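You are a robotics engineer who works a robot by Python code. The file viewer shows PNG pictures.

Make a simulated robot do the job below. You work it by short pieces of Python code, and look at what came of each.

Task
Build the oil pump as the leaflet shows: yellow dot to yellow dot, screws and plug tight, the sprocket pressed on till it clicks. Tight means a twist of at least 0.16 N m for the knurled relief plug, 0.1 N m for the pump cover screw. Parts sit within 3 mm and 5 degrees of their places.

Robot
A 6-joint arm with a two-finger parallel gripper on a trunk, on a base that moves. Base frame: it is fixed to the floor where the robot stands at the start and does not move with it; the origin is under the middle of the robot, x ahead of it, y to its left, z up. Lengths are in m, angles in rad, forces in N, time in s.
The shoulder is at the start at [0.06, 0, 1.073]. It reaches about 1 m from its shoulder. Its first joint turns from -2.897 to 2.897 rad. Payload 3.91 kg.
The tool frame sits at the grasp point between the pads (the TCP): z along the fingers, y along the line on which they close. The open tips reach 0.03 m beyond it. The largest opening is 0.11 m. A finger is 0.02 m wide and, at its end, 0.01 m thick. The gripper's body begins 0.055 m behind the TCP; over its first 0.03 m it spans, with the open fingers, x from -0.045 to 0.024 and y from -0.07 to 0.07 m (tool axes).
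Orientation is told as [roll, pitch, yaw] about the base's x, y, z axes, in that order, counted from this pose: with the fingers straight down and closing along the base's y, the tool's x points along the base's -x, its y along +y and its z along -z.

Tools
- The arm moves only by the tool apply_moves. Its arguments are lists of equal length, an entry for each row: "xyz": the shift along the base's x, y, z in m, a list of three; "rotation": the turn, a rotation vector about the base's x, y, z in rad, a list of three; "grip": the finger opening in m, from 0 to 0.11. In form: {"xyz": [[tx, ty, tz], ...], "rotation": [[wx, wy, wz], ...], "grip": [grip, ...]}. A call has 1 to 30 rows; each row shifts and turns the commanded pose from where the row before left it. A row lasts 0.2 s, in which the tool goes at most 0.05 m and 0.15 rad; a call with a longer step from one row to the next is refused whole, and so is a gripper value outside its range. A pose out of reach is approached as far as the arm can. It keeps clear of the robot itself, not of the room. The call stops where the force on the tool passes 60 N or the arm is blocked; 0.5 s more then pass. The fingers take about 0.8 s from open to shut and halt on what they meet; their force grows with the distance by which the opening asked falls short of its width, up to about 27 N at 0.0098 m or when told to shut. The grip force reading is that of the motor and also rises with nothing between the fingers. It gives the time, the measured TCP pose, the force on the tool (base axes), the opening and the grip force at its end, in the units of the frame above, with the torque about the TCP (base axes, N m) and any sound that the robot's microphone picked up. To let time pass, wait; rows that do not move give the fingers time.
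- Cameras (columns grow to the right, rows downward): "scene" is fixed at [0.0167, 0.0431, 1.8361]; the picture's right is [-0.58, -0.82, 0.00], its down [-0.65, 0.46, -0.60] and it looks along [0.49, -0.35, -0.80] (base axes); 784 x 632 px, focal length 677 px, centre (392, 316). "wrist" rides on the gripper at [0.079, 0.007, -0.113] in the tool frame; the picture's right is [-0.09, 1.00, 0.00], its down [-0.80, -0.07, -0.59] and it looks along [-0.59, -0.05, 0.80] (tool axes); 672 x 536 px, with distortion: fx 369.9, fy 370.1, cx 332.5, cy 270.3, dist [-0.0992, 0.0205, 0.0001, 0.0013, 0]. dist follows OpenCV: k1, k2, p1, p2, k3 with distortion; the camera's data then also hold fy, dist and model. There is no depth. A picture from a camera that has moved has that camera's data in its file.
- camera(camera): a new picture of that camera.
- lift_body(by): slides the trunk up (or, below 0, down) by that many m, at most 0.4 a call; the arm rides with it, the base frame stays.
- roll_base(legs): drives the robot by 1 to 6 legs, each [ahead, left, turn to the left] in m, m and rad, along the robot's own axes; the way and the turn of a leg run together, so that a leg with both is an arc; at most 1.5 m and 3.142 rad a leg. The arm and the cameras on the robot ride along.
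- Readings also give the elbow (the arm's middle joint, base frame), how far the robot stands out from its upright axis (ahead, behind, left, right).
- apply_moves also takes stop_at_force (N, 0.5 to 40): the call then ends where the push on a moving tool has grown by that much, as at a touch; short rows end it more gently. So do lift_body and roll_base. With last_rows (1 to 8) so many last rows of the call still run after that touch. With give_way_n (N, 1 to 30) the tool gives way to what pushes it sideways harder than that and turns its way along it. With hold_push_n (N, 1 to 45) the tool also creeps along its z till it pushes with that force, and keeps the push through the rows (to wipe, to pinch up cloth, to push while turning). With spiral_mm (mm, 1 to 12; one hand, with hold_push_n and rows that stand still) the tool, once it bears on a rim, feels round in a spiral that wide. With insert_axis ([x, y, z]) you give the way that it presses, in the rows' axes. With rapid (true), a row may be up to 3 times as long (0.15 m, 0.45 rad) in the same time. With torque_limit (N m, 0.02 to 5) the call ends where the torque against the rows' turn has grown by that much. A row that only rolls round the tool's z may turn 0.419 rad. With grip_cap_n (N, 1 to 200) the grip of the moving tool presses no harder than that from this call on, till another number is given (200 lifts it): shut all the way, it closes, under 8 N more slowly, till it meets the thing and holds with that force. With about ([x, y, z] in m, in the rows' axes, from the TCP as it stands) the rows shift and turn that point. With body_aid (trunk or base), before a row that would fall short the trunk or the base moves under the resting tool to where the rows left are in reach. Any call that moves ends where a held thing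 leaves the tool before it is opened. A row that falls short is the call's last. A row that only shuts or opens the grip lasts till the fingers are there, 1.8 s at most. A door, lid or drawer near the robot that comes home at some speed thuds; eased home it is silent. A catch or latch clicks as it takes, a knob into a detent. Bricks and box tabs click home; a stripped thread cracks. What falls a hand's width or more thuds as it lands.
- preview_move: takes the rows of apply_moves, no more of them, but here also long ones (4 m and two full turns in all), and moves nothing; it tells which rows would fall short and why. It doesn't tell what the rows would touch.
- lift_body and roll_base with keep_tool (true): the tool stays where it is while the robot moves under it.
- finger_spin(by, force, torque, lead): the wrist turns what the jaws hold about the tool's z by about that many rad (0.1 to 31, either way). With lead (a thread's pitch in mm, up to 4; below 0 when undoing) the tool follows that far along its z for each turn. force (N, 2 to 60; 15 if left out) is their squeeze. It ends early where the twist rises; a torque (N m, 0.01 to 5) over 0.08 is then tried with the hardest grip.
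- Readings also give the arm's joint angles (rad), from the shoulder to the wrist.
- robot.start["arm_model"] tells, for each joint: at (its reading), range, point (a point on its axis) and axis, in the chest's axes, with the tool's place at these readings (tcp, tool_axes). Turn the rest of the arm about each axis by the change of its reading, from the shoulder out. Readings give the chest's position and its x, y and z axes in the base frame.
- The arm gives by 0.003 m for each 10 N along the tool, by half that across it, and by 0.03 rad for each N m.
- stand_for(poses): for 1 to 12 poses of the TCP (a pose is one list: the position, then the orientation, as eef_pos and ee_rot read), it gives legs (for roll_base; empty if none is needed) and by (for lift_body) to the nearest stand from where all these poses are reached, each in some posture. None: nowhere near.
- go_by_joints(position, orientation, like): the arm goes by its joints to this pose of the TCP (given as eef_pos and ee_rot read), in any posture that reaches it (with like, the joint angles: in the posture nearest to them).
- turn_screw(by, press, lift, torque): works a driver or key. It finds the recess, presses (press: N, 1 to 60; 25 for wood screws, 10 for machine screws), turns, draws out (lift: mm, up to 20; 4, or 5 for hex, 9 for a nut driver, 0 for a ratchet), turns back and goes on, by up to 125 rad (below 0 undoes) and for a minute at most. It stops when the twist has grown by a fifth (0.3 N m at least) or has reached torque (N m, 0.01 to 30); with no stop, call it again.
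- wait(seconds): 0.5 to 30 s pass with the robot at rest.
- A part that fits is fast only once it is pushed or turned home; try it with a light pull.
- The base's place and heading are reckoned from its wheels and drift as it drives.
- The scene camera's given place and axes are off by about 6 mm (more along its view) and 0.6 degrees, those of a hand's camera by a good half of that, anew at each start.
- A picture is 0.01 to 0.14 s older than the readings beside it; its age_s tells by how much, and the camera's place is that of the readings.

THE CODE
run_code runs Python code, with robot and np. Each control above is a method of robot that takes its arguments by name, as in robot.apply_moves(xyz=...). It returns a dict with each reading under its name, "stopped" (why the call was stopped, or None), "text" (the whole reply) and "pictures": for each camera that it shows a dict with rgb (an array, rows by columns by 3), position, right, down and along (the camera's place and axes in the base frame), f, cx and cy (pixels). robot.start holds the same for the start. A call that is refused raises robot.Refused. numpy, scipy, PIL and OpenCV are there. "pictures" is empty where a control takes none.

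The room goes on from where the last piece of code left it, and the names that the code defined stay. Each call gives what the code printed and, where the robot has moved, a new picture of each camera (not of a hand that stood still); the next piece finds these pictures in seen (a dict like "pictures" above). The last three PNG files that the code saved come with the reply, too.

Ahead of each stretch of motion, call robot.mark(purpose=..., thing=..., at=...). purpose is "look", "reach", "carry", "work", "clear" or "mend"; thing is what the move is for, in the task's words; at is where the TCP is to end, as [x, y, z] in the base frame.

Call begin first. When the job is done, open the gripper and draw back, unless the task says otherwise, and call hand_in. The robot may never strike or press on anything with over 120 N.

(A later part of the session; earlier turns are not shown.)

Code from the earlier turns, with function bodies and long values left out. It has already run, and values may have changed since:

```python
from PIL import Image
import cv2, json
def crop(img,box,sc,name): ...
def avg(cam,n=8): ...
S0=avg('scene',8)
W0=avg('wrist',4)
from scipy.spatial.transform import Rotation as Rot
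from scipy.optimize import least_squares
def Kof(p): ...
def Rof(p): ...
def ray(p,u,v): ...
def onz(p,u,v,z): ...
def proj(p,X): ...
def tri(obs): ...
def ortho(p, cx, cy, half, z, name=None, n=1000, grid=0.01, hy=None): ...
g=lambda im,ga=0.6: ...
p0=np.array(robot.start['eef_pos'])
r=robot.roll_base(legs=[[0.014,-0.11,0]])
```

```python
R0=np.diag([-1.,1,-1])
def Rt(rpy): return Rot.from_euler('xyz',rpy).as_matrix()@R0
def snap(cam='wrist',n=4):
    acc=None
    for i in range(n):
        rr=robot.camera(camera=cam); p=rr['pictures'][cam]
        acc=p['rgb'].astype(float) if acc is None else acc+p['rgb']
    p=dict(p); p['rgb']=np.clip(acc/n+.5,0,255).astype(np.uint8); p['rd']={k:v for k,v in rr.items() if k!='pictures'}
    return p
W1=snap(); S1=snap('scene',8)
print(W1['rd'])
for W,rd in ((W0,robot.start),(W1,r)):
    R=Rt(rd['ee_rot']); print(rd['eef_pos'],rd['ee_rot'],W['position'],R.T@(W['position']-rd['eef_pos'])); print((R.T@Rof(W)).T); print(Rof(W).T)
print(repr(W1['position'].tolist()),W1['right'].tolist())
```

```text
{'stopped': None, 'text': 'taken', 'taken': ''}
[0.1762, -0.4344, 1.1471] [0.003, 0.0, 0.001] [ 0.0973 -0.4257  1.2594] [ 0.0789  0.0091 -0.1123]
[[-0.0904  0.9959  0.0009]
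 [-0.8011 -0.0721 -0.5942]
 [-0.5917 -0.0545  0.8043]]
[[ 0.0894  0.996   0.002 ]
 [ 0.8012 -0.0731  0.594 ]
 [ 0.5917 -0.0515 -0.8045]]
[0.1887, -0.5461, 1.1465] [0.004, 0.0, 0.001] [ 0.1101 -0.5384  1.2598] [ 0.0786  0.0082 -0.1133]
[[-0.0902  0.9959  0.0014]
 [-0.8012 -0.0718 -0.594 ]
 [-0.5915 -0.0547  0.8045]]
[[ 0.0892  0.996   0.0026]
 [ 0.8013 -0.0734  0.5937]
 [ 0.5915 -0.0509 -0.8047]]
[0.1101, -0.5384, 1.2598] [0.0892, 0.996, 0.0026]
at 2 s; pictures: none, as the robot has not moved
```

```python
LOG=[]
st={'P':np.array(r['eef_pos'],float),'R':Rt(r['ee_rot']),'g':0.11,'r':r}
def rep(r):
    print('t',r['clock'],'pos',r['eef_pos'],'rot',r['ee_rot'],'F',r['contact_force'],'T',r['wrist_torque'],'gap',r['finger_gap'],'gf',r['grip_force'],'q',r['joint angles'],'| cmd',st['P'])
    known=('clock','eef_pos','ee_rot','contact_force','wrist_torque','finger_gap','grip_force','joint angles','elbow','trunk travel','robot x','stands out','chest')
    for l in r['text'].split('\n'):
        if not l.startswith(known): print('   >>',l)
def send(xyz,rot,grip,**kw):
    r=robot.apply_moves(xyz=[list(map(float,x)) for x in xyz],rotation=[list(map(float,x)) for x in rot],grip=[float(x) for x in grip],**kw)
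    for d,w in zip(xyz,rot):
        st['P']=st['P']+np.array(d); st['R']=Rot.from_rotvec(w).as_matrix()@st['R']
    st['g']=grip[-1]; st['r']=r
    w=r['pictures'].get('wrist')
    LOG.append(dict(P=st['P'].copy(),R=st['R'].copy(),pos=r['eef_pos'],rot=r['ee_rot'],cam=None if w is None else {a:b for a,b in w.items() if a!='rgb'},kw=kw,stopped=r['stopped']))
    rep(r); return r
def plan(wps,R=None,grip=None,step=0.04,rstep=0.13,rad=0.03,rwin=(0,1),gwin=(0,1)):
    pts=[st['P']]+[np.array(w,float) for w in wps]
    path=[pts[0]]
    for i in range(1,len(pts)-1):
        a,b,c=pts[i-1:i+2]; la=np.linalg.norm(b-a); lc=np.linalg.norm(c-b)
        A=b+(a-b)/la*min(rad,la/2); C=b+(c-b)/lc*min(rad,lc/2)
        for t in np.linspace(0,1,12): path.append((1-t)**2*A+2*t*(1-t)*b+t*t*C)
    path.append(pts[-1]); path=np.array(path)
    s=np.r_[0,np.cumsum(np.linalg.norm(np.diff(path,axis=0),axis=1))]; L=s[-1]
    w=np.zeros(3) if R is None else Rot.from_matrix(R@st['R'].T).as_rotvec()
    for n in range(1,200):
        v=np.ones(n)
        if n>=3: v[0]=.55; v[-1]=.45
        if n>=6: v[1]=.9; v[-2]=.8
        u=np.r_[0,np.cumsum(v)]/v.sum()
        ur=np.clip((u-rwin[0])/(rwin[1]-rwin[0]),0,1)
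        if np.diff(u).max()*L<=step and np.diff(ur).max()*np.linalg.norm(w)<=rstep: break
    Q=np.stack([np.interp(u*L,s,path[:,k]) for k in range(3)],1) if L>0 else np.tile(path[0],(n+1,1))
    g1=st['g'] if grip is None else grip
    ug=np.clip((u[1:]-gwin[0])/(gwin[1]-gwin[0]),0,1)
    return list(np.diff(Q,axis=0)),[w*d for d in np.diff(ur)],list(st['g']+(g1-st['g'])*ug)
def go(wps,yaw=None,R=None,grip=None,step=0.04,rstep=0.13,rad=0.03,rwin=(0,1),gwin=(0,1),**kw):
    if yaw is not None: R=Rt([0,0,yaw])
    x,w,gp=plan(wps,R,grip,step,rstep,rad,rwin,gwin)
    assert len(x)<=30,len(x)
    return send(x,w,gp,**kw)
# leaflet top-left corner
A=np.array([0.6609,-0.3349,0.845]);B=np.array([0.8561,-0.3048,0.845]);n_=np.cross(B-A,[0,0,1])
o,d=ray(S0,285.5,162.5);print('leaflet top left',o+d*((A-o)@n_)/(d@n_))
robot.mark(purpose='reach',thing='outer rotor',at=[0.8145,-0.155,0.885])
r=go([[0.475,-0.34,1.0]],yaw=0,grip=0.11,step=0.048)
W2=snap()
crop(W2['rgb'],(336,0,672,270),4,'a.png');crop(W2['rgb'],(0,0,336,320),4,'b.png')
```

```text
leaflet top left [ 0.8141 -0.3113  1.112 ]
t 4.5 pos [0.4743, -0.336, 1.0018] rot [0.003, 0.0, -0.001] F [-0.5, 0.5, -0.1] T [-0.01, -0.02, 0.01] gap 0.1099 gf 0.0 q [0.372, 0.578, 0.0, 1.628, 0.002, 0.935, -0.372] | cmd [ 0.475 -0.34   1.   ]
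   >> joints allow a turn about the tool's z of: [3.316, -2.618]
at 5 s; pictures: scene, wrist, a.png, b.png
```

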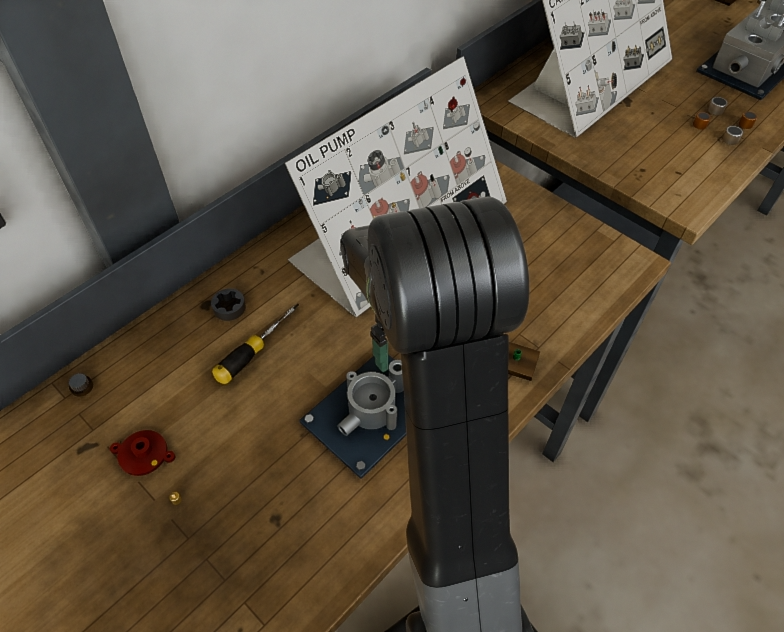

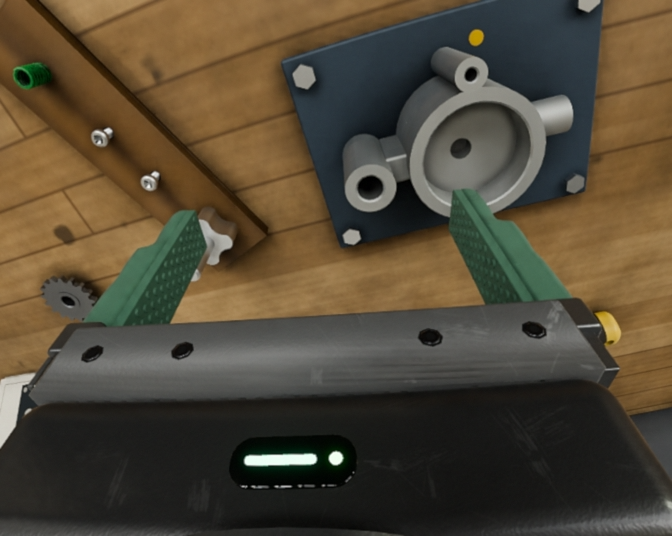

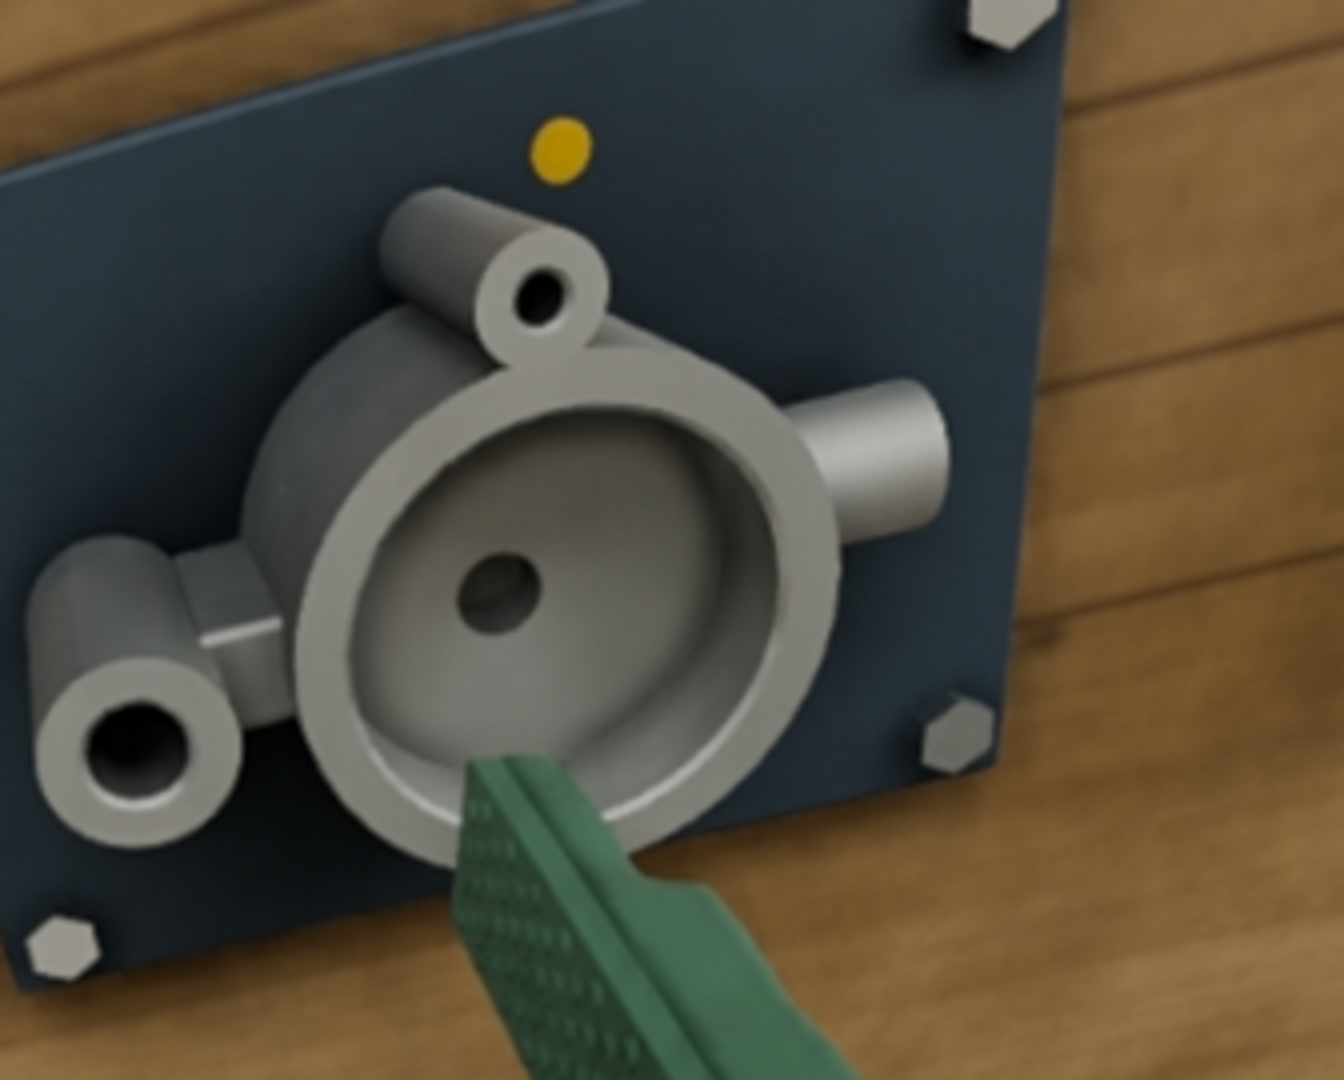

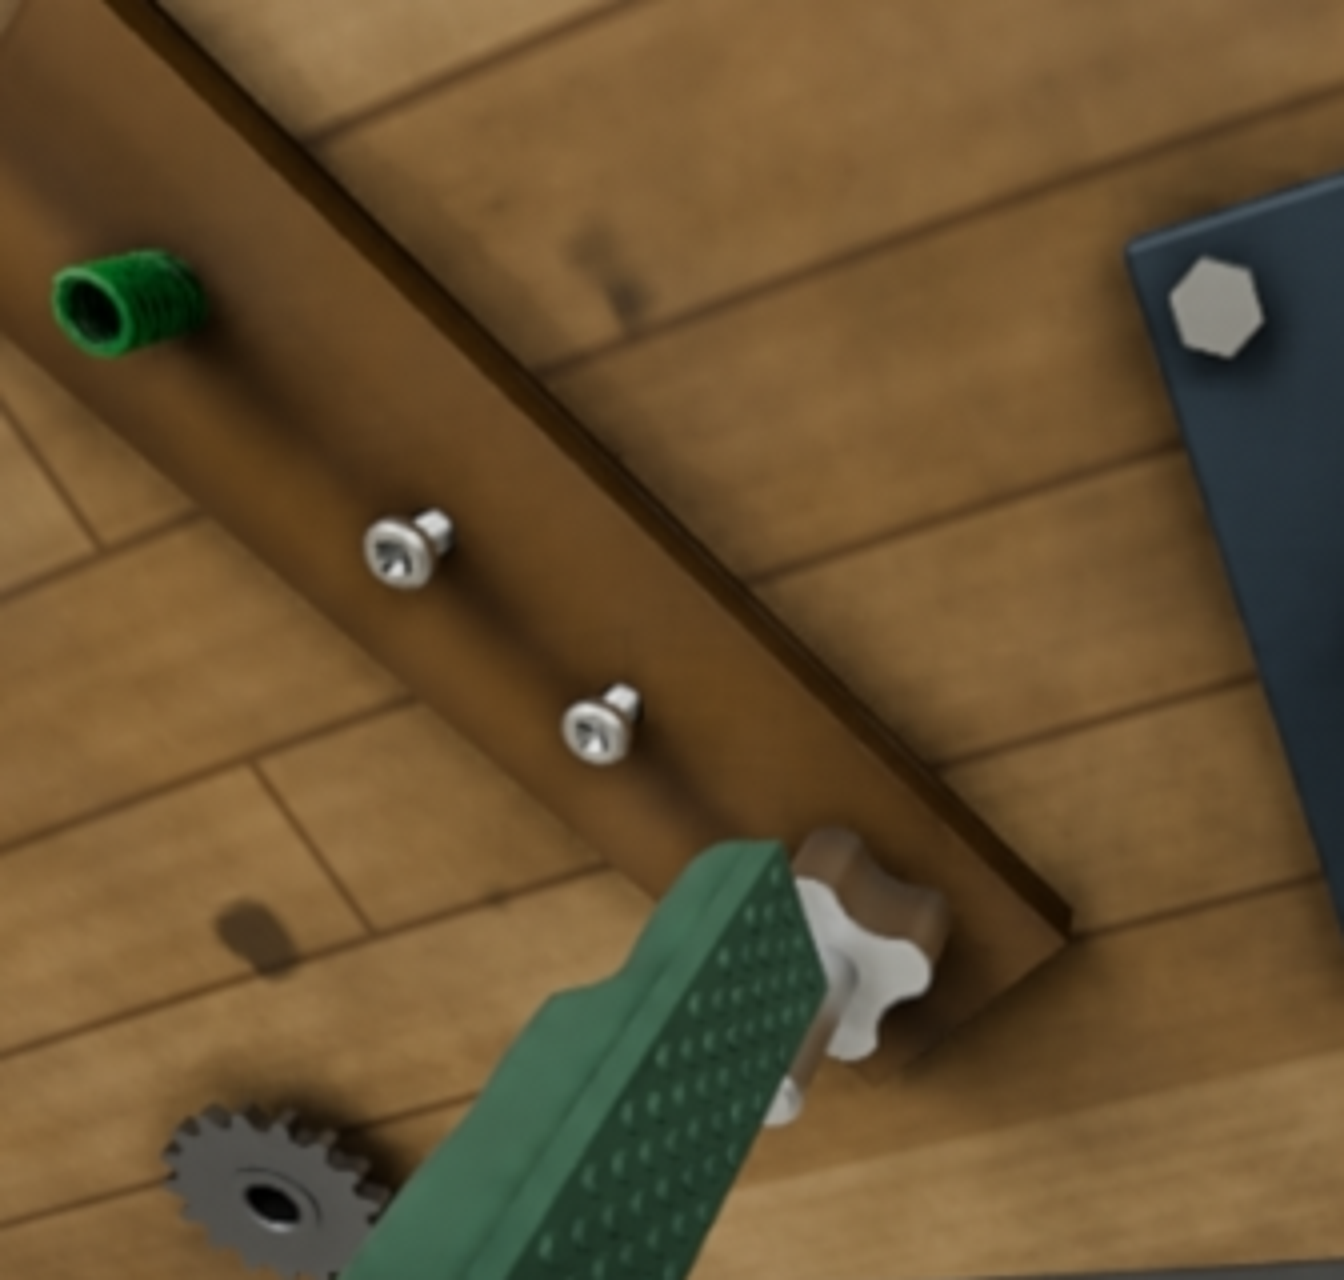

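```python
r=go([[0.60,-0.18,0.995],[0.805,-0.157,0.955]],yaw=0,grip=0.09,step=0.048,rad=0.08)
W3=snap()
print(W2['position'],W3['position'])
crop(g(W3['rgb']),(200,40,470,270),4,'a.png')
```

```text
t 7.0 pos [0.8054, -0.1532, 0.9554] rot [-0.003, 0.004, -0.002] F [0.3, -1.4, 0.2] T [-0.02, -0.02, 0.0] gap 0.0901 gf 0.0 q [-0.033, 1.192, 0.0, 0.565, -0.003, 1.384, 0.037] | cmd [ 0.805 -0.157  0.955]
   >> joints allow a turn about the tool's z of: [2.967, -2.967]
[ 0.3947 -0.3299  1.1131] [ 0.7247 -0.1465  1.0684]
at 7 s; pictures: scene, wrist, a.png
```

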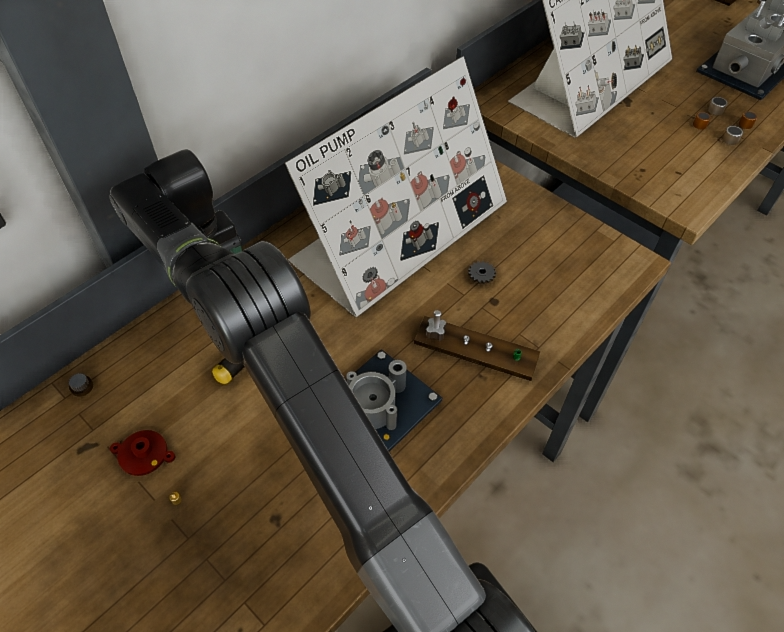

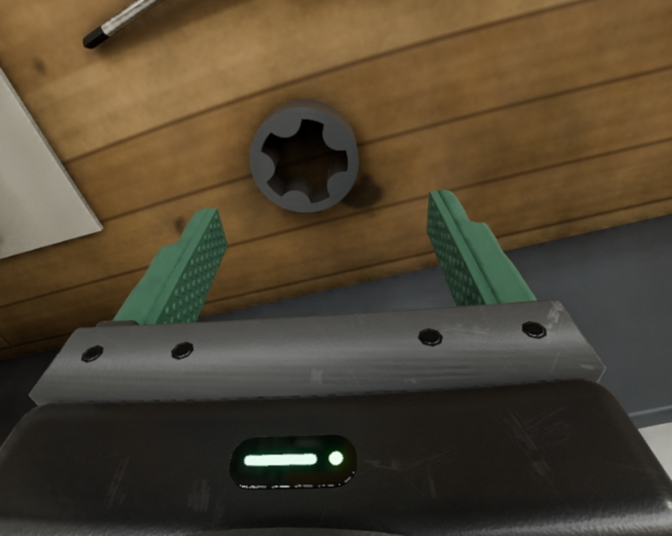

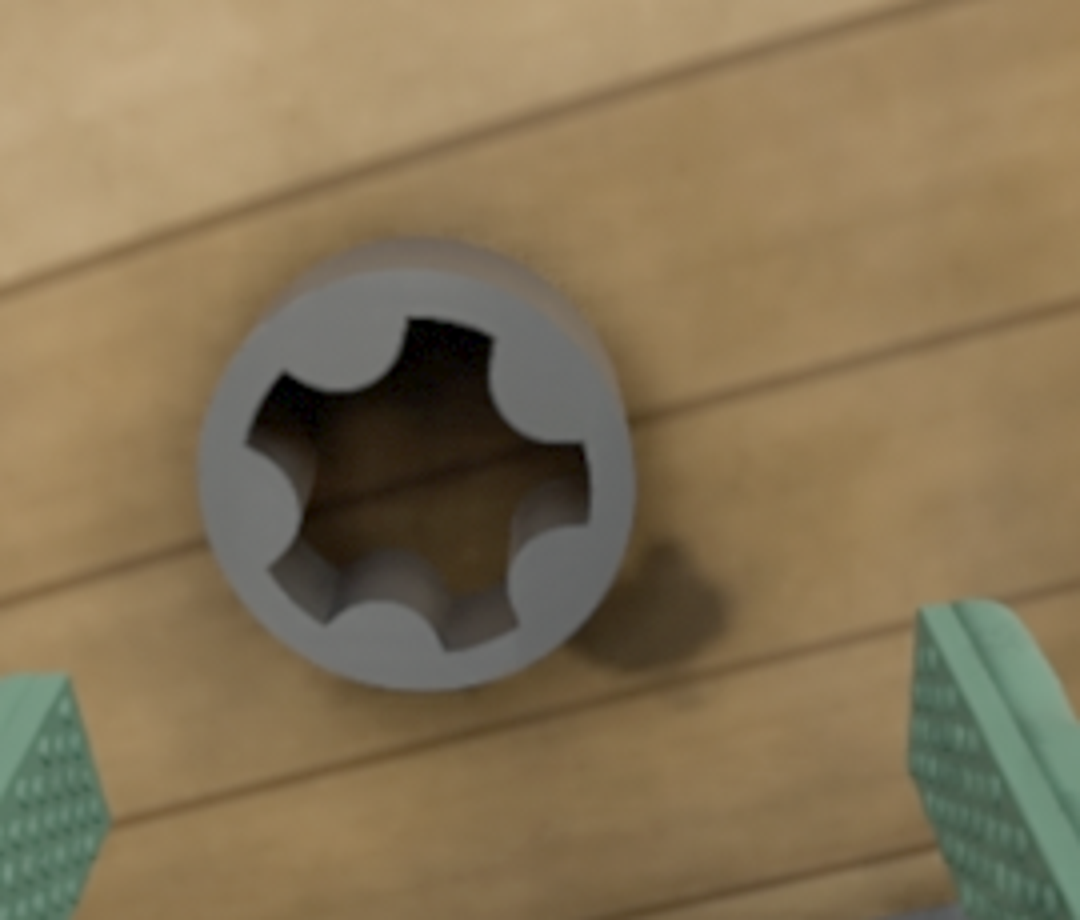

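```python
st['P']=st['P']+[0,0.0037,0.0006]
for L in LOG:
    R=Rt(L['rot']); print(R.T@(L['cam']['position']-L['pos']), Rot.from_matrix(R.T@Rof(L['cam'])).as_rotvec())
Rc0=Rot.from_matrix([Rt(L['rot']).T@Rof(L['cam']) for L in LOG]+[Rt([0.003,0,0.001]).T@Rof(W0),Rt([0.004,0,0.001]).T@Rof(W1)]).mean().as_matrix()
tc0=np.array([0.0791,0.0073,-0.1127])
def toolcam(W,t=None,Rc=None):
    t=tc0 if t is None else t; Rc=Rc0 if Rc is None else Rc
    q=dict(W); q.update(position=t,right=Rc[:,0],down=Rc[:,1],along=Rc[:,2]); return q
def show(p,box,sc,name,pts=None,curves=None,ga=0.7):
    im=Image.fromarray(g(p['rgb'],ga)).crop(box); im=np.array(im.resize((int(im.width*sc),int(im.height*sc)),Image.BICUBIC))
    if pts is not None:
        for u,v in proj(p,pts):
            c=(int((u-box[0])*sc),int((v-box[1])*sc)); cv2.drawMarker(im,c,(255,0,0),cv2.MARKER_CROSS,12,1)
    for C in curves or []:
        for u,v in proj(p,C): cv2.circle(im,(int((u-box[0])*sc),int((v-box[1])*sc)),1,(0,255,255),-1)
    if name: Image.fromarray(im).save(name)
    return im
ims=[]
for W,gp in ((W2,0.1099),(W3,0.0901)):
    pts=[[sx*0.01,sy*gp/2,z] for sx in(-1,1) for sy in(-1,1) for z in (0.03,0.02,0.01,0)]
    ims.append(np.hstack([show(toolcam(W),(150,195,250,285),7,None,pts),show(toolcam(W),(415,175,515,265),7,None,pts)]))
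Image.fromarray(np.vstack(ims)).save('a.png')
ortho(dict(W3,rgb=g(W3['rgb'])),0.81,-0.157,0.04,0.865,'b.png')
```

```text
Traceback (most recent call last):
  File "code12", line 4, in <module>
    R=Rt(L['rot']); print(R.T@(L['cam']['position']-L['pos']), Rot.from_matrix(R.T@Rof(L['cam'])).as_rotvec())
                               ~~~~~~~~^^^^^^^^^^^^
TypeError: 'NoneType' object is not subscriptable
at 7 s; pictures: none, as the robot has not moved
```

```python
SN=[]
def snap(cam='wrist',n=4):
    acc=None
    for i in range(n):
        p=robot.camera(camera=cam)['pictures'][cam]
        acc=p['rgb'].astype(float) if acc is None else acc+p['rgb']
    p=dict(p); p['rgb']=np.clip(acc/n+.5,0,255).astype(np.uint8)
    rr=st['r']; p.update(epos=np.array(rr['eef_pos']),erot=np.array(rr['ee_rot']),cmd=st['P'].copy(),gap=rr['finger_gap'])
    if cam=='wrist': SN.append(p)
    return p
for W,ps,ro in ((W0,robot.start['eef_pos'],robot.start['ee_rot']),(W1,[0.1887,-0.5461,1.1465],[0.004,0,0.001]),(W2,LOG[0]['pos'],LOG[0]['rot']),(W3,LOG[1]['pos'],LOG[1]['rot'])):
    W.update(epos=np.array(ps),erot=np.array(ro)); SN.append(W)
    R=Rt(ro); print(R.T@(W['position']-ps), Rot.from_matrix(R.T@Rof(W)).as_rotvec())
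Rc0=Rot.from_matrix([Rt(W['erot']).T@Rof(W) for W in SN]).mean().as_matrix()
tc0=np.array([0.0791,0.0073,-0.1127])
def toolcam(W,t=None,Rc=None):
    t=tc0 if t is None else t; Rc=Rc0 if Rc is None else Rc
    q=dict(W); q.update(position=t,right=Rc[:,0],down=Rc[:,1],along=Rc[:,2]); return q
def show(p,box,sc,name,pts=None,curves=None,ga=0.7):
    im=Image.fromarray(g(p['rgb'],ga)).crop(box); im=np.array(im.resize((int(im.width*sc),int(im.height*sc)),Image.BICUBIC))
    if pts is not None:
        for u,v in proj(p,pts):
            c=(int((u-box[0])*sc),int((v-box[1])*sc)); cv2.drawMarker(im,c,(255,0,0),cv2.MARKER_CROSS,12,1)
    for C in curves or []:
        for u,v in proj(p,C): cv2.circle(im,(int((u-box[0])*sc),int((v-box[1])*sc)),1,(0,255,255),-1)
    if name: Image.fromarray(im).save(name)
    return im
ims=[]
for W,gp in ((W2,0.1099),(W3,0.0901)):
    pts=[[sx*0.01,sy*gp/2,z] for sx in(-1,1) for sy in(-1,1) for z in (0.03,0.02,0.01,0)]
    ims.append(np.hstack([show(toolcam(W),(150,195,250,285),7,None,pts),show(toolcam(W),(415,175,515,265),7,None,pts)]))
Image.fromarray(np.vstack(ims)).save('a.png')
ortho(dict(W3,rgb=g(W3['rgb'])),0.81,-0.157,0.04,0.865,'b.png')
```

```text
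[ 0.0789  0.0091 -0.1123] [-0.4803 -0.5273  1.599 ]
[ 0.0786  0.0082 -0.1133] [-0.4798 -0.5274  1.5988]
[ 0.0796  0.0064 -0.1113] [-0.4808 -0.5267  1.5954]
[ 0.0812  0.0062 -0.1127] [-0.4801 -0.5297  1.5986]
at 7 s; pictures: a.png, b.png
```

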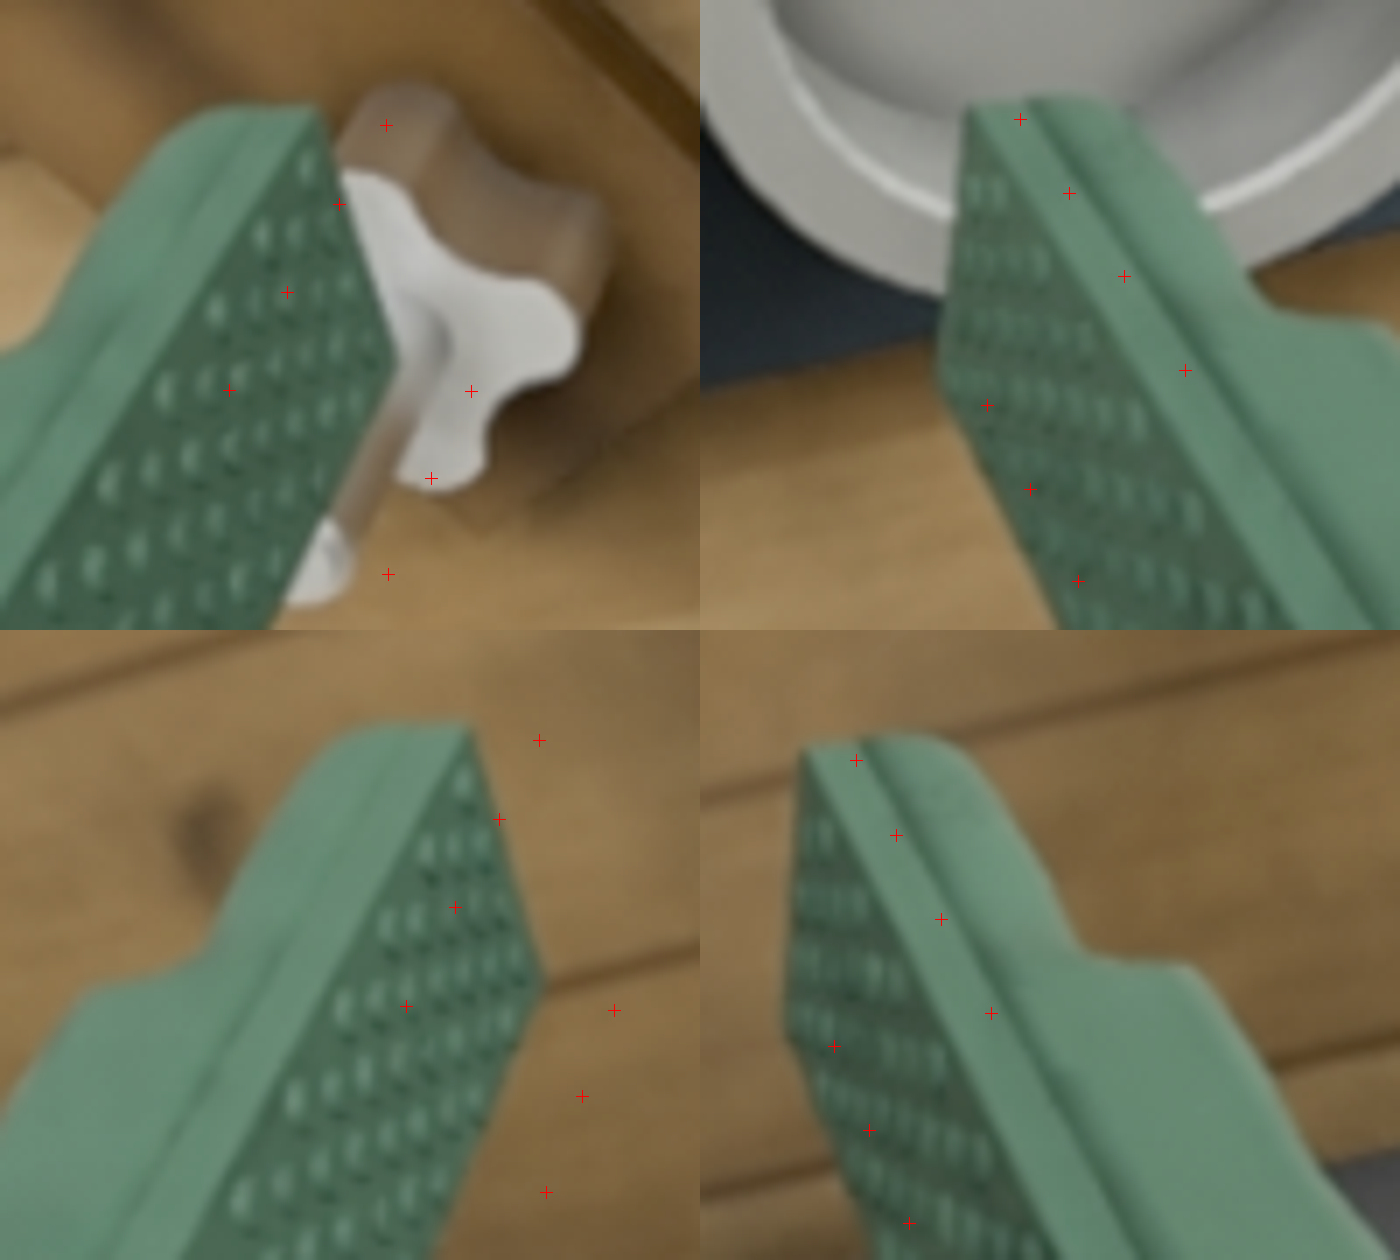

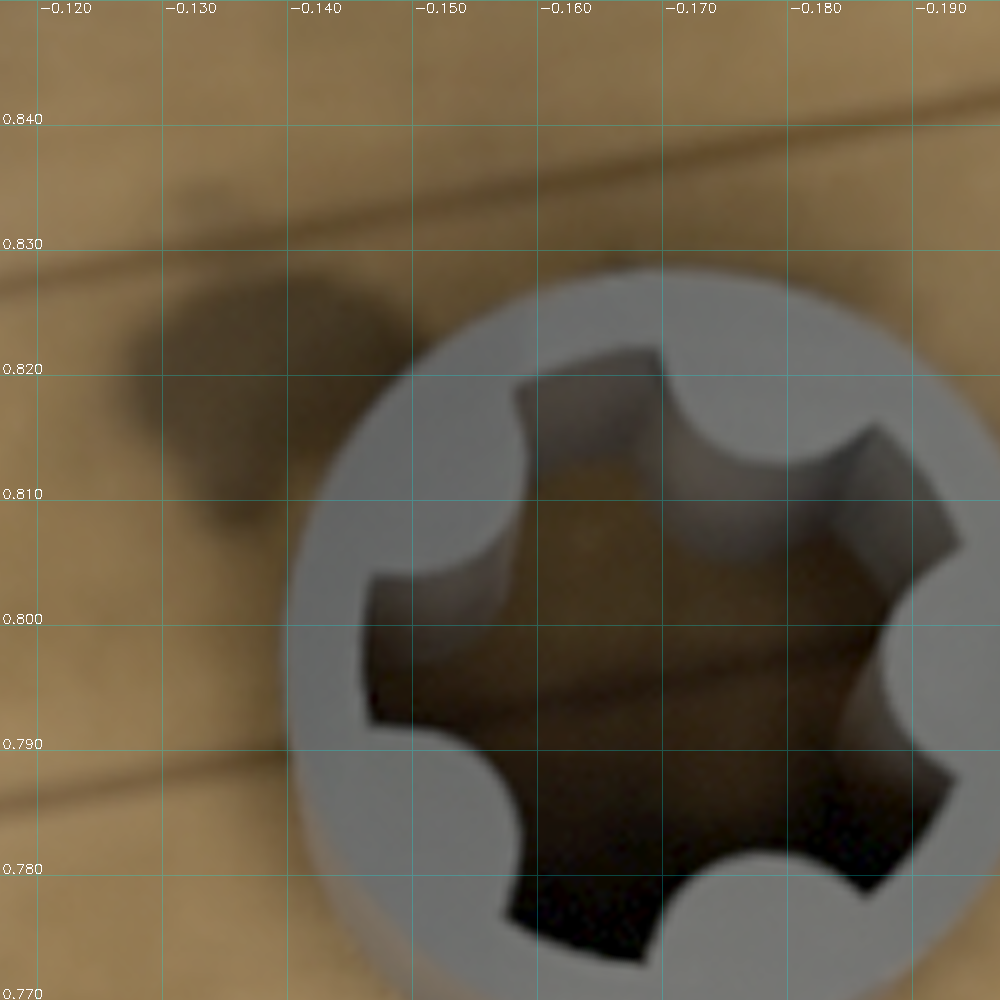

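```python
def gridcrop(p,box,sc,name=None,ga=0.7,step=10):
    im=Image.fromarray(g(p['rgb'],ga)).crop(box); im=np.array(im.resize((int(im.width*sc),int(im.height*sc)),Image.BICUBIC))
    if name: Image.fromarray(im).save(name)
    return im
for W in SN:
    Rtool=Rof(W)@Rc0.T
    print(W['position']-Rtool@tc0, W['epos'], Rot.from_matrix(Rtool@R0).as_euler('xyz'), W['erot'])
gridcrop(S1,(195,245,315,345),11,'a.png',0.55)
gridcrop(S1,(295,340,450,485),8,'b.png')
gridcrop(W3,(0,0,380,260),3.5,'c.png')
```

```text
[ 0.1764 -0.4326  1.1466] [ 0.1762 -0.4344  1.1471] [0.0036 0.0003 0.0002] [0.003 0.    0.001]
[ 0.1891 -0.5452  1.147 ] [ 0.1887 -0.5461  1.1465] [0.0042 0.0006 0.0003] [0.004 0.    0.001]
[ 0.4738 -0.3367  1.0004] [ 0.4743 -0.336   1.0018] [0.0032 0.0001 0.0017] [ 0.003  0.    -0.001]
[ 0.8034 -0.1545  0.9555] [ 0.8054 -0.1532  0.9554] [-0.004   0.003  -0.0032] [-0.003  0.004 -0.002]
at 7 s; pictures: a.png, b.png, c.png
```

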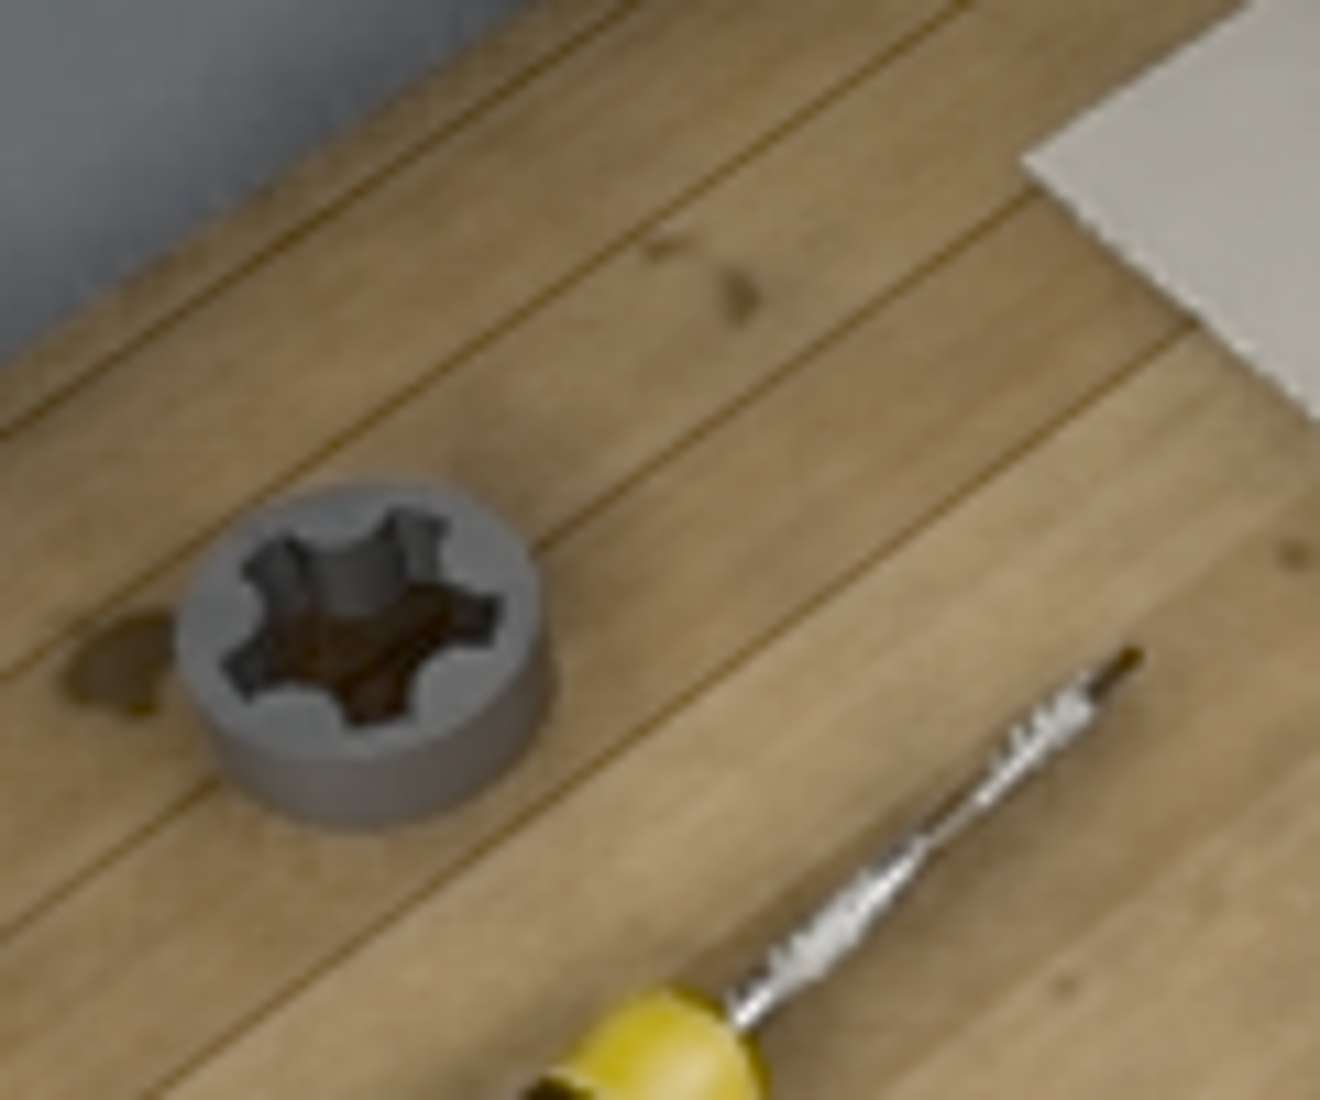

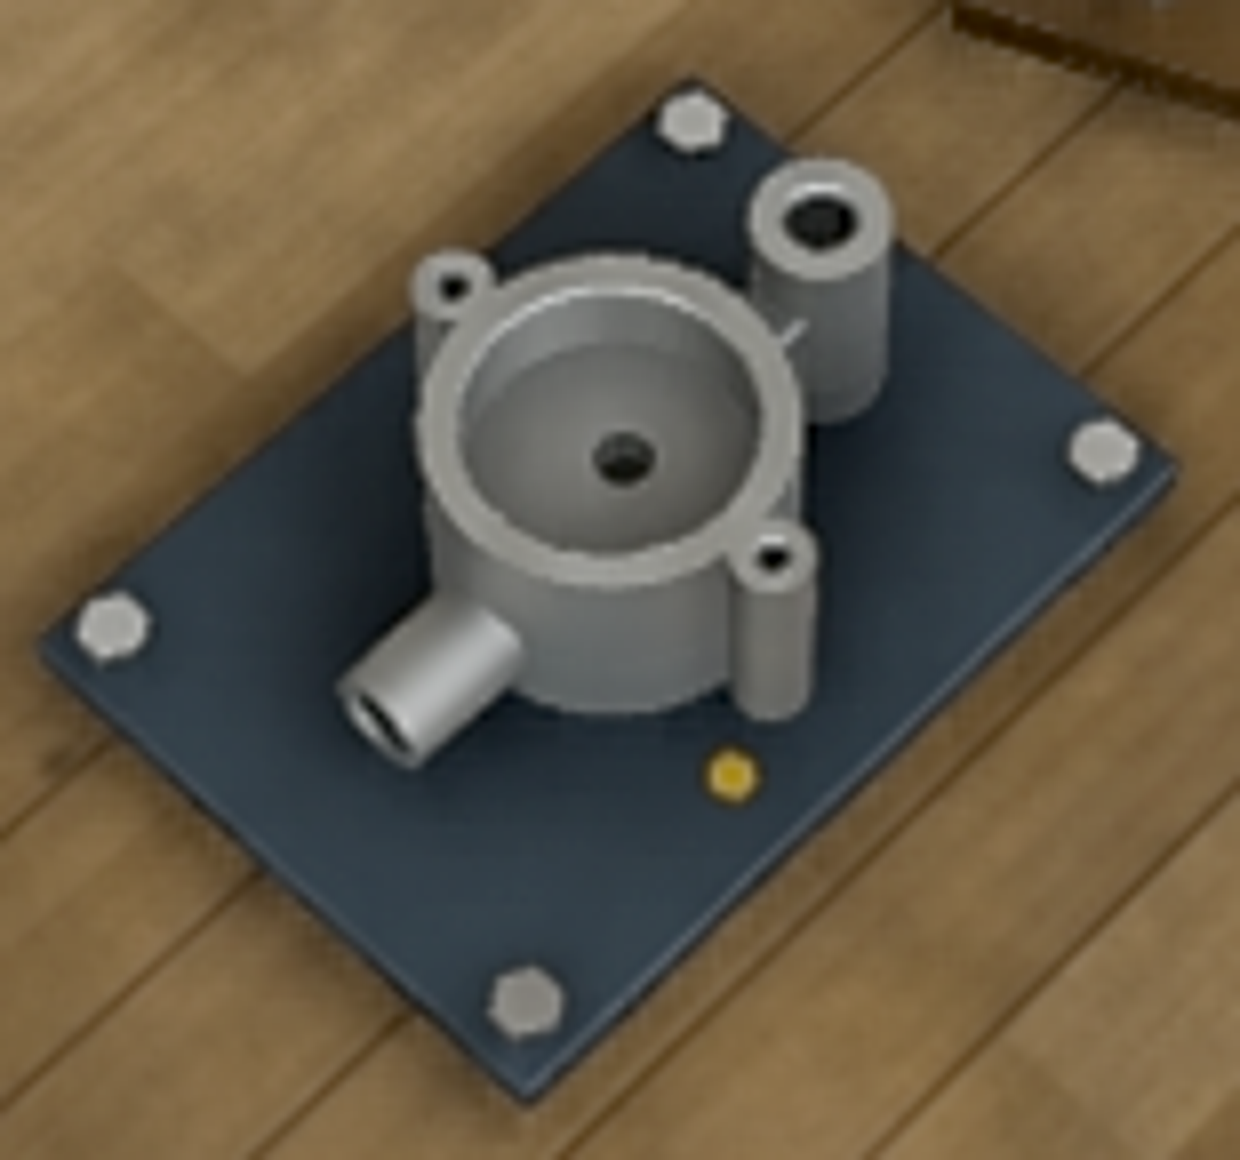

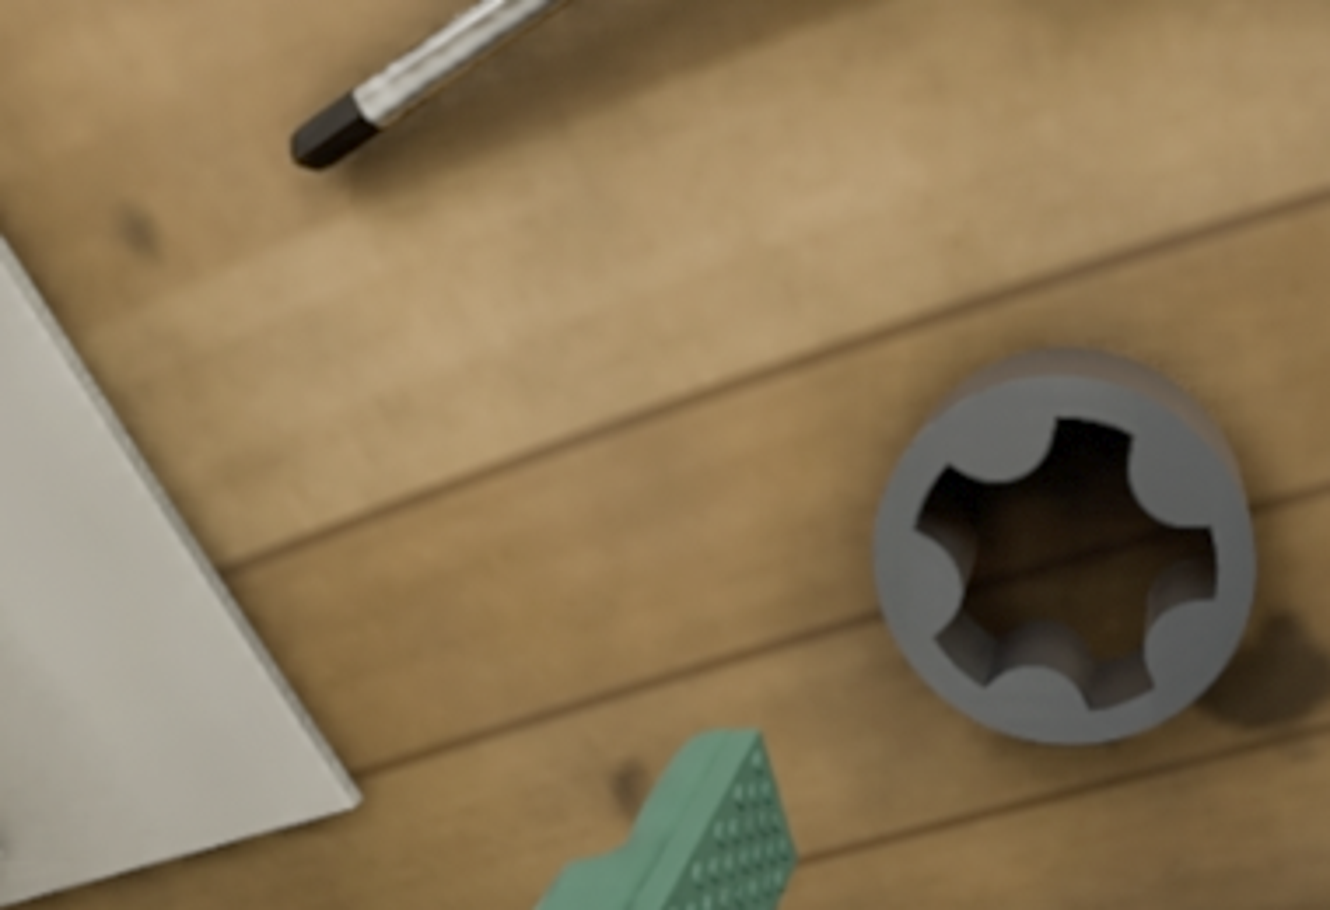

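```python
OBS=[]; PIC={'S':S1,'W0':W0,'W1':W1,'W2':W2,'W3':W3}
def add(pic,org,sc,sig=0.4,**k):
    for n,(u,v) in k.items(): OBS.append((pic,n,org[0]+u/sc,org[1]+v/sc,sig))
add('S',(195,245),11,0.35,leafc=(1022,160),knot1=(1293,552),knot2=(738,297),outer=(358,620))
add('S',(295,340),8,0.25,bFR=(692,122),bNR=(1104,451),bFL=(113,626),bNL=(527,1001),dot=(731,775),relief=(820,217),earA=(773,555),earB=(453,286),body=(611,419),shole=(624,459))
add('S',(410,250),9,0.35,knot3=(760,467),spring=(978,915),s1=(510,793),s2=(714,856),sprk=(653,187),bc=(38,815),T1=(806,635),T2=(620,525))
add('S',(50,270),4.5,0.4,cdot=(469,867),chole=(405,789),plug=(125,497))
add('W2',(336,0),4,0.4,dot=(561,150),earA=(542,296),relief=(138,752),shole=(499,593),bFL=(958,735),bFR=(63,948))
add('W2',(0,0),4,0.6,bNR=(1216,307),spring=(92,311),s2=(396,555),s1=(595,734),knot3=(256,937),sprk=(272,1205),bc=(1070,940),T1=(255,762),T2=(372,935))
add('W3',(0,0),3.5,0.7,leafc=(360,803),knot1=(138,230),knot2=(630,787))
add('W3',(0,0),1,0.3,outer=tuple(proj(W3,[0.7975,-0.1708,0.865])[0]))
add('W0',(240,230),5,0.5,spring=(247,328),bNR=(855,313))
add('W0',(570,280),7,0.5,cdot=(558,444),chole=(560,567),plug=(440,935))
FING=[((0.01,-0.05495),150+317/7,195+104/7),((-0.01,-0.05495),150+401/7,195+362/7),((0.01,0.05495),415+266/7,175+104/7),((-0.01,0.05495),415+235/7,175+375/7),
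      ((0.01,-0.04505),150+471/7,195+94/7),((-0.01,-0.04505),150+546/7,195+355/7),((0.01,0.04505),415+102/7,175+118/7),((-0.01,0.04505),415+82/7,175+392/7)]
SAMEZ=[['knot1','knot2','knot3','T1','T2'],['bFR','bNR','bFL','bNL'],['earA','earB','body']]
def toolpose(W):
    R=Rof(W)@Rc0.T; return W['position']-R@tc0,R
def mk(p,pos,R):
    q=dict(p); q.update(position=pos,right=R[:,0],down=R[:,1],along=R[:,2]); return q
CAL={'dt':np.zeros(3),'dr':np.zeros(3),'s':np.zeros(6)}
def fixw(W,dt=None,dr=None,e=np.zeros(6)):
    dt=CAL['dt'] if dt is None else dt; dr=CAL['dr'] if dr is None else dr
    P,R=toolpose(W); P=P+e[:3]; R=Rot.from_rotvec(e[3:]).as_matrix()@R
    return mk(W,P+R@(tc0+dt),R@Rot.from_rotvec(dr).as_matrix()@Rc0)
def fixs(S,s=None):
    s=CAL['s'] if s is None else s
    return mk(S,S['position']+s[:3],Rot.from_rotvec(s[3:]).as_matrix()@Rof(S))
def tcam(W): return mk(W,tc0+CAL['dt'],Rot.from_rotvec(CAL['dr']).as_matrix()@Rc0)
LM={}
def ba(verbose=True):
    names=sorted({o[1] for o in OBS}); ws=[k for k in PIC if k!='S']
    X0=[]
    for n in names:
        ob=[(PIC[o[0]],o[2],o[3]) for o in OBS if o[1]==n]
        X0.append(LM[n] if n in LM else (tri(ob)[0] if len(ob)>1 else onz(*ob[0],0.87)))
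    X0=np.array(X0); k0=14+6*len(ws)
    byp={k:[o for o in OBS if o[0]==k] for k in PIC}
    def res(x,split=False):
        s=x[:6];dt=x[6:9];dr=x[9:12];X=x[k0:].reshape(-1,3);out=[];info={}
        for k in PIC:
            if not byp[k]: continue
            c=fixs(PIC[k],s) if k=='S' else fixw(PIC[k],dt,dr,x[14+6*ws.index(k):20+6*ws.index(k)])
            d=proj(c,X[[names.index(o[1]) for o in byp[k]]])-np.array([o[2:4] for o in byp[k]])
            info[k]={o[1]:np.round(e,1).tolist() for o,e in zip(byp[k],d) if np.abs(e).max()>0.6}
            out.append((d/np.array([[o[4]] for o in byp[k]])).ravel())
        c=mk(W2,tc0+dt,Rot.from_rotvec(dr).as_matrix()@Rc0)
        d=proj(c,[[f[0][0]*(1+x[13]),f[0][1],0.03+x[12]] for f in FING])-np.array([f[1:] for f in FING]); out.append(d.ravel()/0.5); info['f']=np.round(d,1).tolist()
        out+= [s[:3]/0.007,s[3:]/0.009,dt/0.0035,dr/0.006,[x[12]/0.0007,x[13]/0.05]]
        for i,k in enumerate(ws): e=x[14+6*i:20+6*i]; out+=[e[:3]/(0.002 if k=='W0' else 0.0004),e[3:]/(0.003 if k=='W0' else 0.001)]
        for G in SAMEZ:
            z=X[[names.index(n) for n in G if n in names],2]; out.append((z-z.mean())/0.0002)
        out.append((X-X0).ravel()/1.0)
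        return info if split else np.concatenate(out)
    sol=least_squares(res,np.r_[np.zeros(k0),X0.ravel()],x_scale=0.001,loss='soft_l1',f_scale=2)
    x=sol.x; sd=np.sqrt(np.diag(np.linalg.inv(sol.jac.T@sol.jac)))
    CAL.update(s=x[:6],dt=x[6:9],dr=x[9:12],e={k:x[14+6*i:20+6*i] for i,k in enumerate(ws)})
    print('cost',sol.cost,'scene',x[:6],'\ndt',x[6:9],sd[6:9],'dr',x[9:12],sd[9:12],'tip',x[12:14])
    for i,n in enumerate(names):
        LM[n]=x[k0+3*i:k0+3*i+3]
        if verbose: print(n,LM[n],sd[k0+3*i:k0+3*i+3])
    print(res(x,True)); print({k:np.round(v*1000,1).tolist() for k,v in CAL['e'].items()})
ba()
```

```text
cost 27.078843311558725 scene [ 0.0036 -0.0049 -0.0102 -0.0064  0.0035 -0.0061] 
dt [-0.0023  0.0036  0.0007] [0.0005 0.0006 0.0008] dr [ 0.0011 -0.     -0.0032] [0.0033 0.0036 0.0021] tip [-0.0001 -0.0531]
T1 [ 0.4896 -0.5429  0.859 ] [0.0009 0.0013 0.0015]
T2 [ 0.5295 -0.5352  0.859 ] [0.0011 0.0014 0.0015]
bFL [ 0.5117 -0.1617  0.8728] [0.0008 0.0007 0.0015]
bFR [ 0.5435 -0.3239  0.8728] [0.0009 0.0006 0.0015]
bNL [ 0.3984 -0.1838  0.8728] [0.0007 0.0008 0.0015]
bNR [ 0.4299 -0.3459  0.8727] [0.0006 0.0006 0.0015]
bc [ 0.5357 -0.387   0.8733] [0.0025 0.0016 0.0044]
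body [ 0.4705 -0.2538  0.9194] [0.0008 0.0007 0.0015]
cdot [0.5872 0.0683 0.8661] [0.0025 0.0012 0.0039]
chole [0.6184 0.0739 0.8792] [0.0027 0.0012 0.0039]
dot [ 0.4165 -0.2439  0.8677] [0.0006 0.0006 0.0015]
earA [ 0.4281 -0.2619  0.9194] [0.0005 0.0005 0.0014]
earB [ 0.5133 -0.2456  0.9194] [0.0009 0.0006 0.0015]
knot1 [ 0.7316 -0.3021  0.859 ] [0.0007 0.0009 0.0015]
knot2 [ 0.8343 -0.2544  0.859 ] [0.001  0.0008 0.0015]
knot3 [ 0.5272 -0.5631  0.859 ] [0.0011 0.0014 0.0015]
leafc [ 0.8321 -0.3092  0.86  ] [0.0013 0.0014 0.0021]
outer [ 0.7966 -0.166   0.8735] [0.001  0.0005 0.0026]
plug [0.7815 0.1098 0.8834] [0.0038 0.0014 0.0044]
relief [ 0.4824 -0.3124  0.923 ] [0.0008 0.0005 0.0018]
s1 [ 0.4851 -0.4614  0.8771] [0.0026 0.0036 0.0063]
s2 [ 0.4502 -0.4821  0.88  ] [0.001  0.002  0.0031]
shole [ 0.4716 -0.2571  0.8994] [0.0007 0.0005 0.0015]
spring [ 0.408  -0.5087  0.8878] [0.0007 0.0012 0.0015]
sprk [ 0.5909 -0.5879  0.8689] [0.0023 0.0029 0.0034]
{'S': {'T2': [2.7, -0.1]}, 'W0': {'plug': [-0.4, 1.0]}, 'W2': {'T2': [1.3, 0.1]}, 'W3': {}, 'f': [[0.1, 0.5], [0.1, 0.2], [0.0, -0.0], [0.3, 0.7], [-0.0, -0.1], [0.0, -0.4], [-0.3, -0.4], [-0.1, -0.3]]}
{'W0': [-1.2, -2.2, 0.2, -0.2, -0.8, -3.2], 'W1': [0.0, -0.0, -0.0, 0.0, 0.0, 0.0], 'W2': [0.0, 0.1, 0.0, -0.0, 0.1, 0.2], 'W3': [0.0, 0.0, 0.0, -0.0, 0.0, 0.0]}
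at 7 s; pictures: none, as the robot has not moved
```

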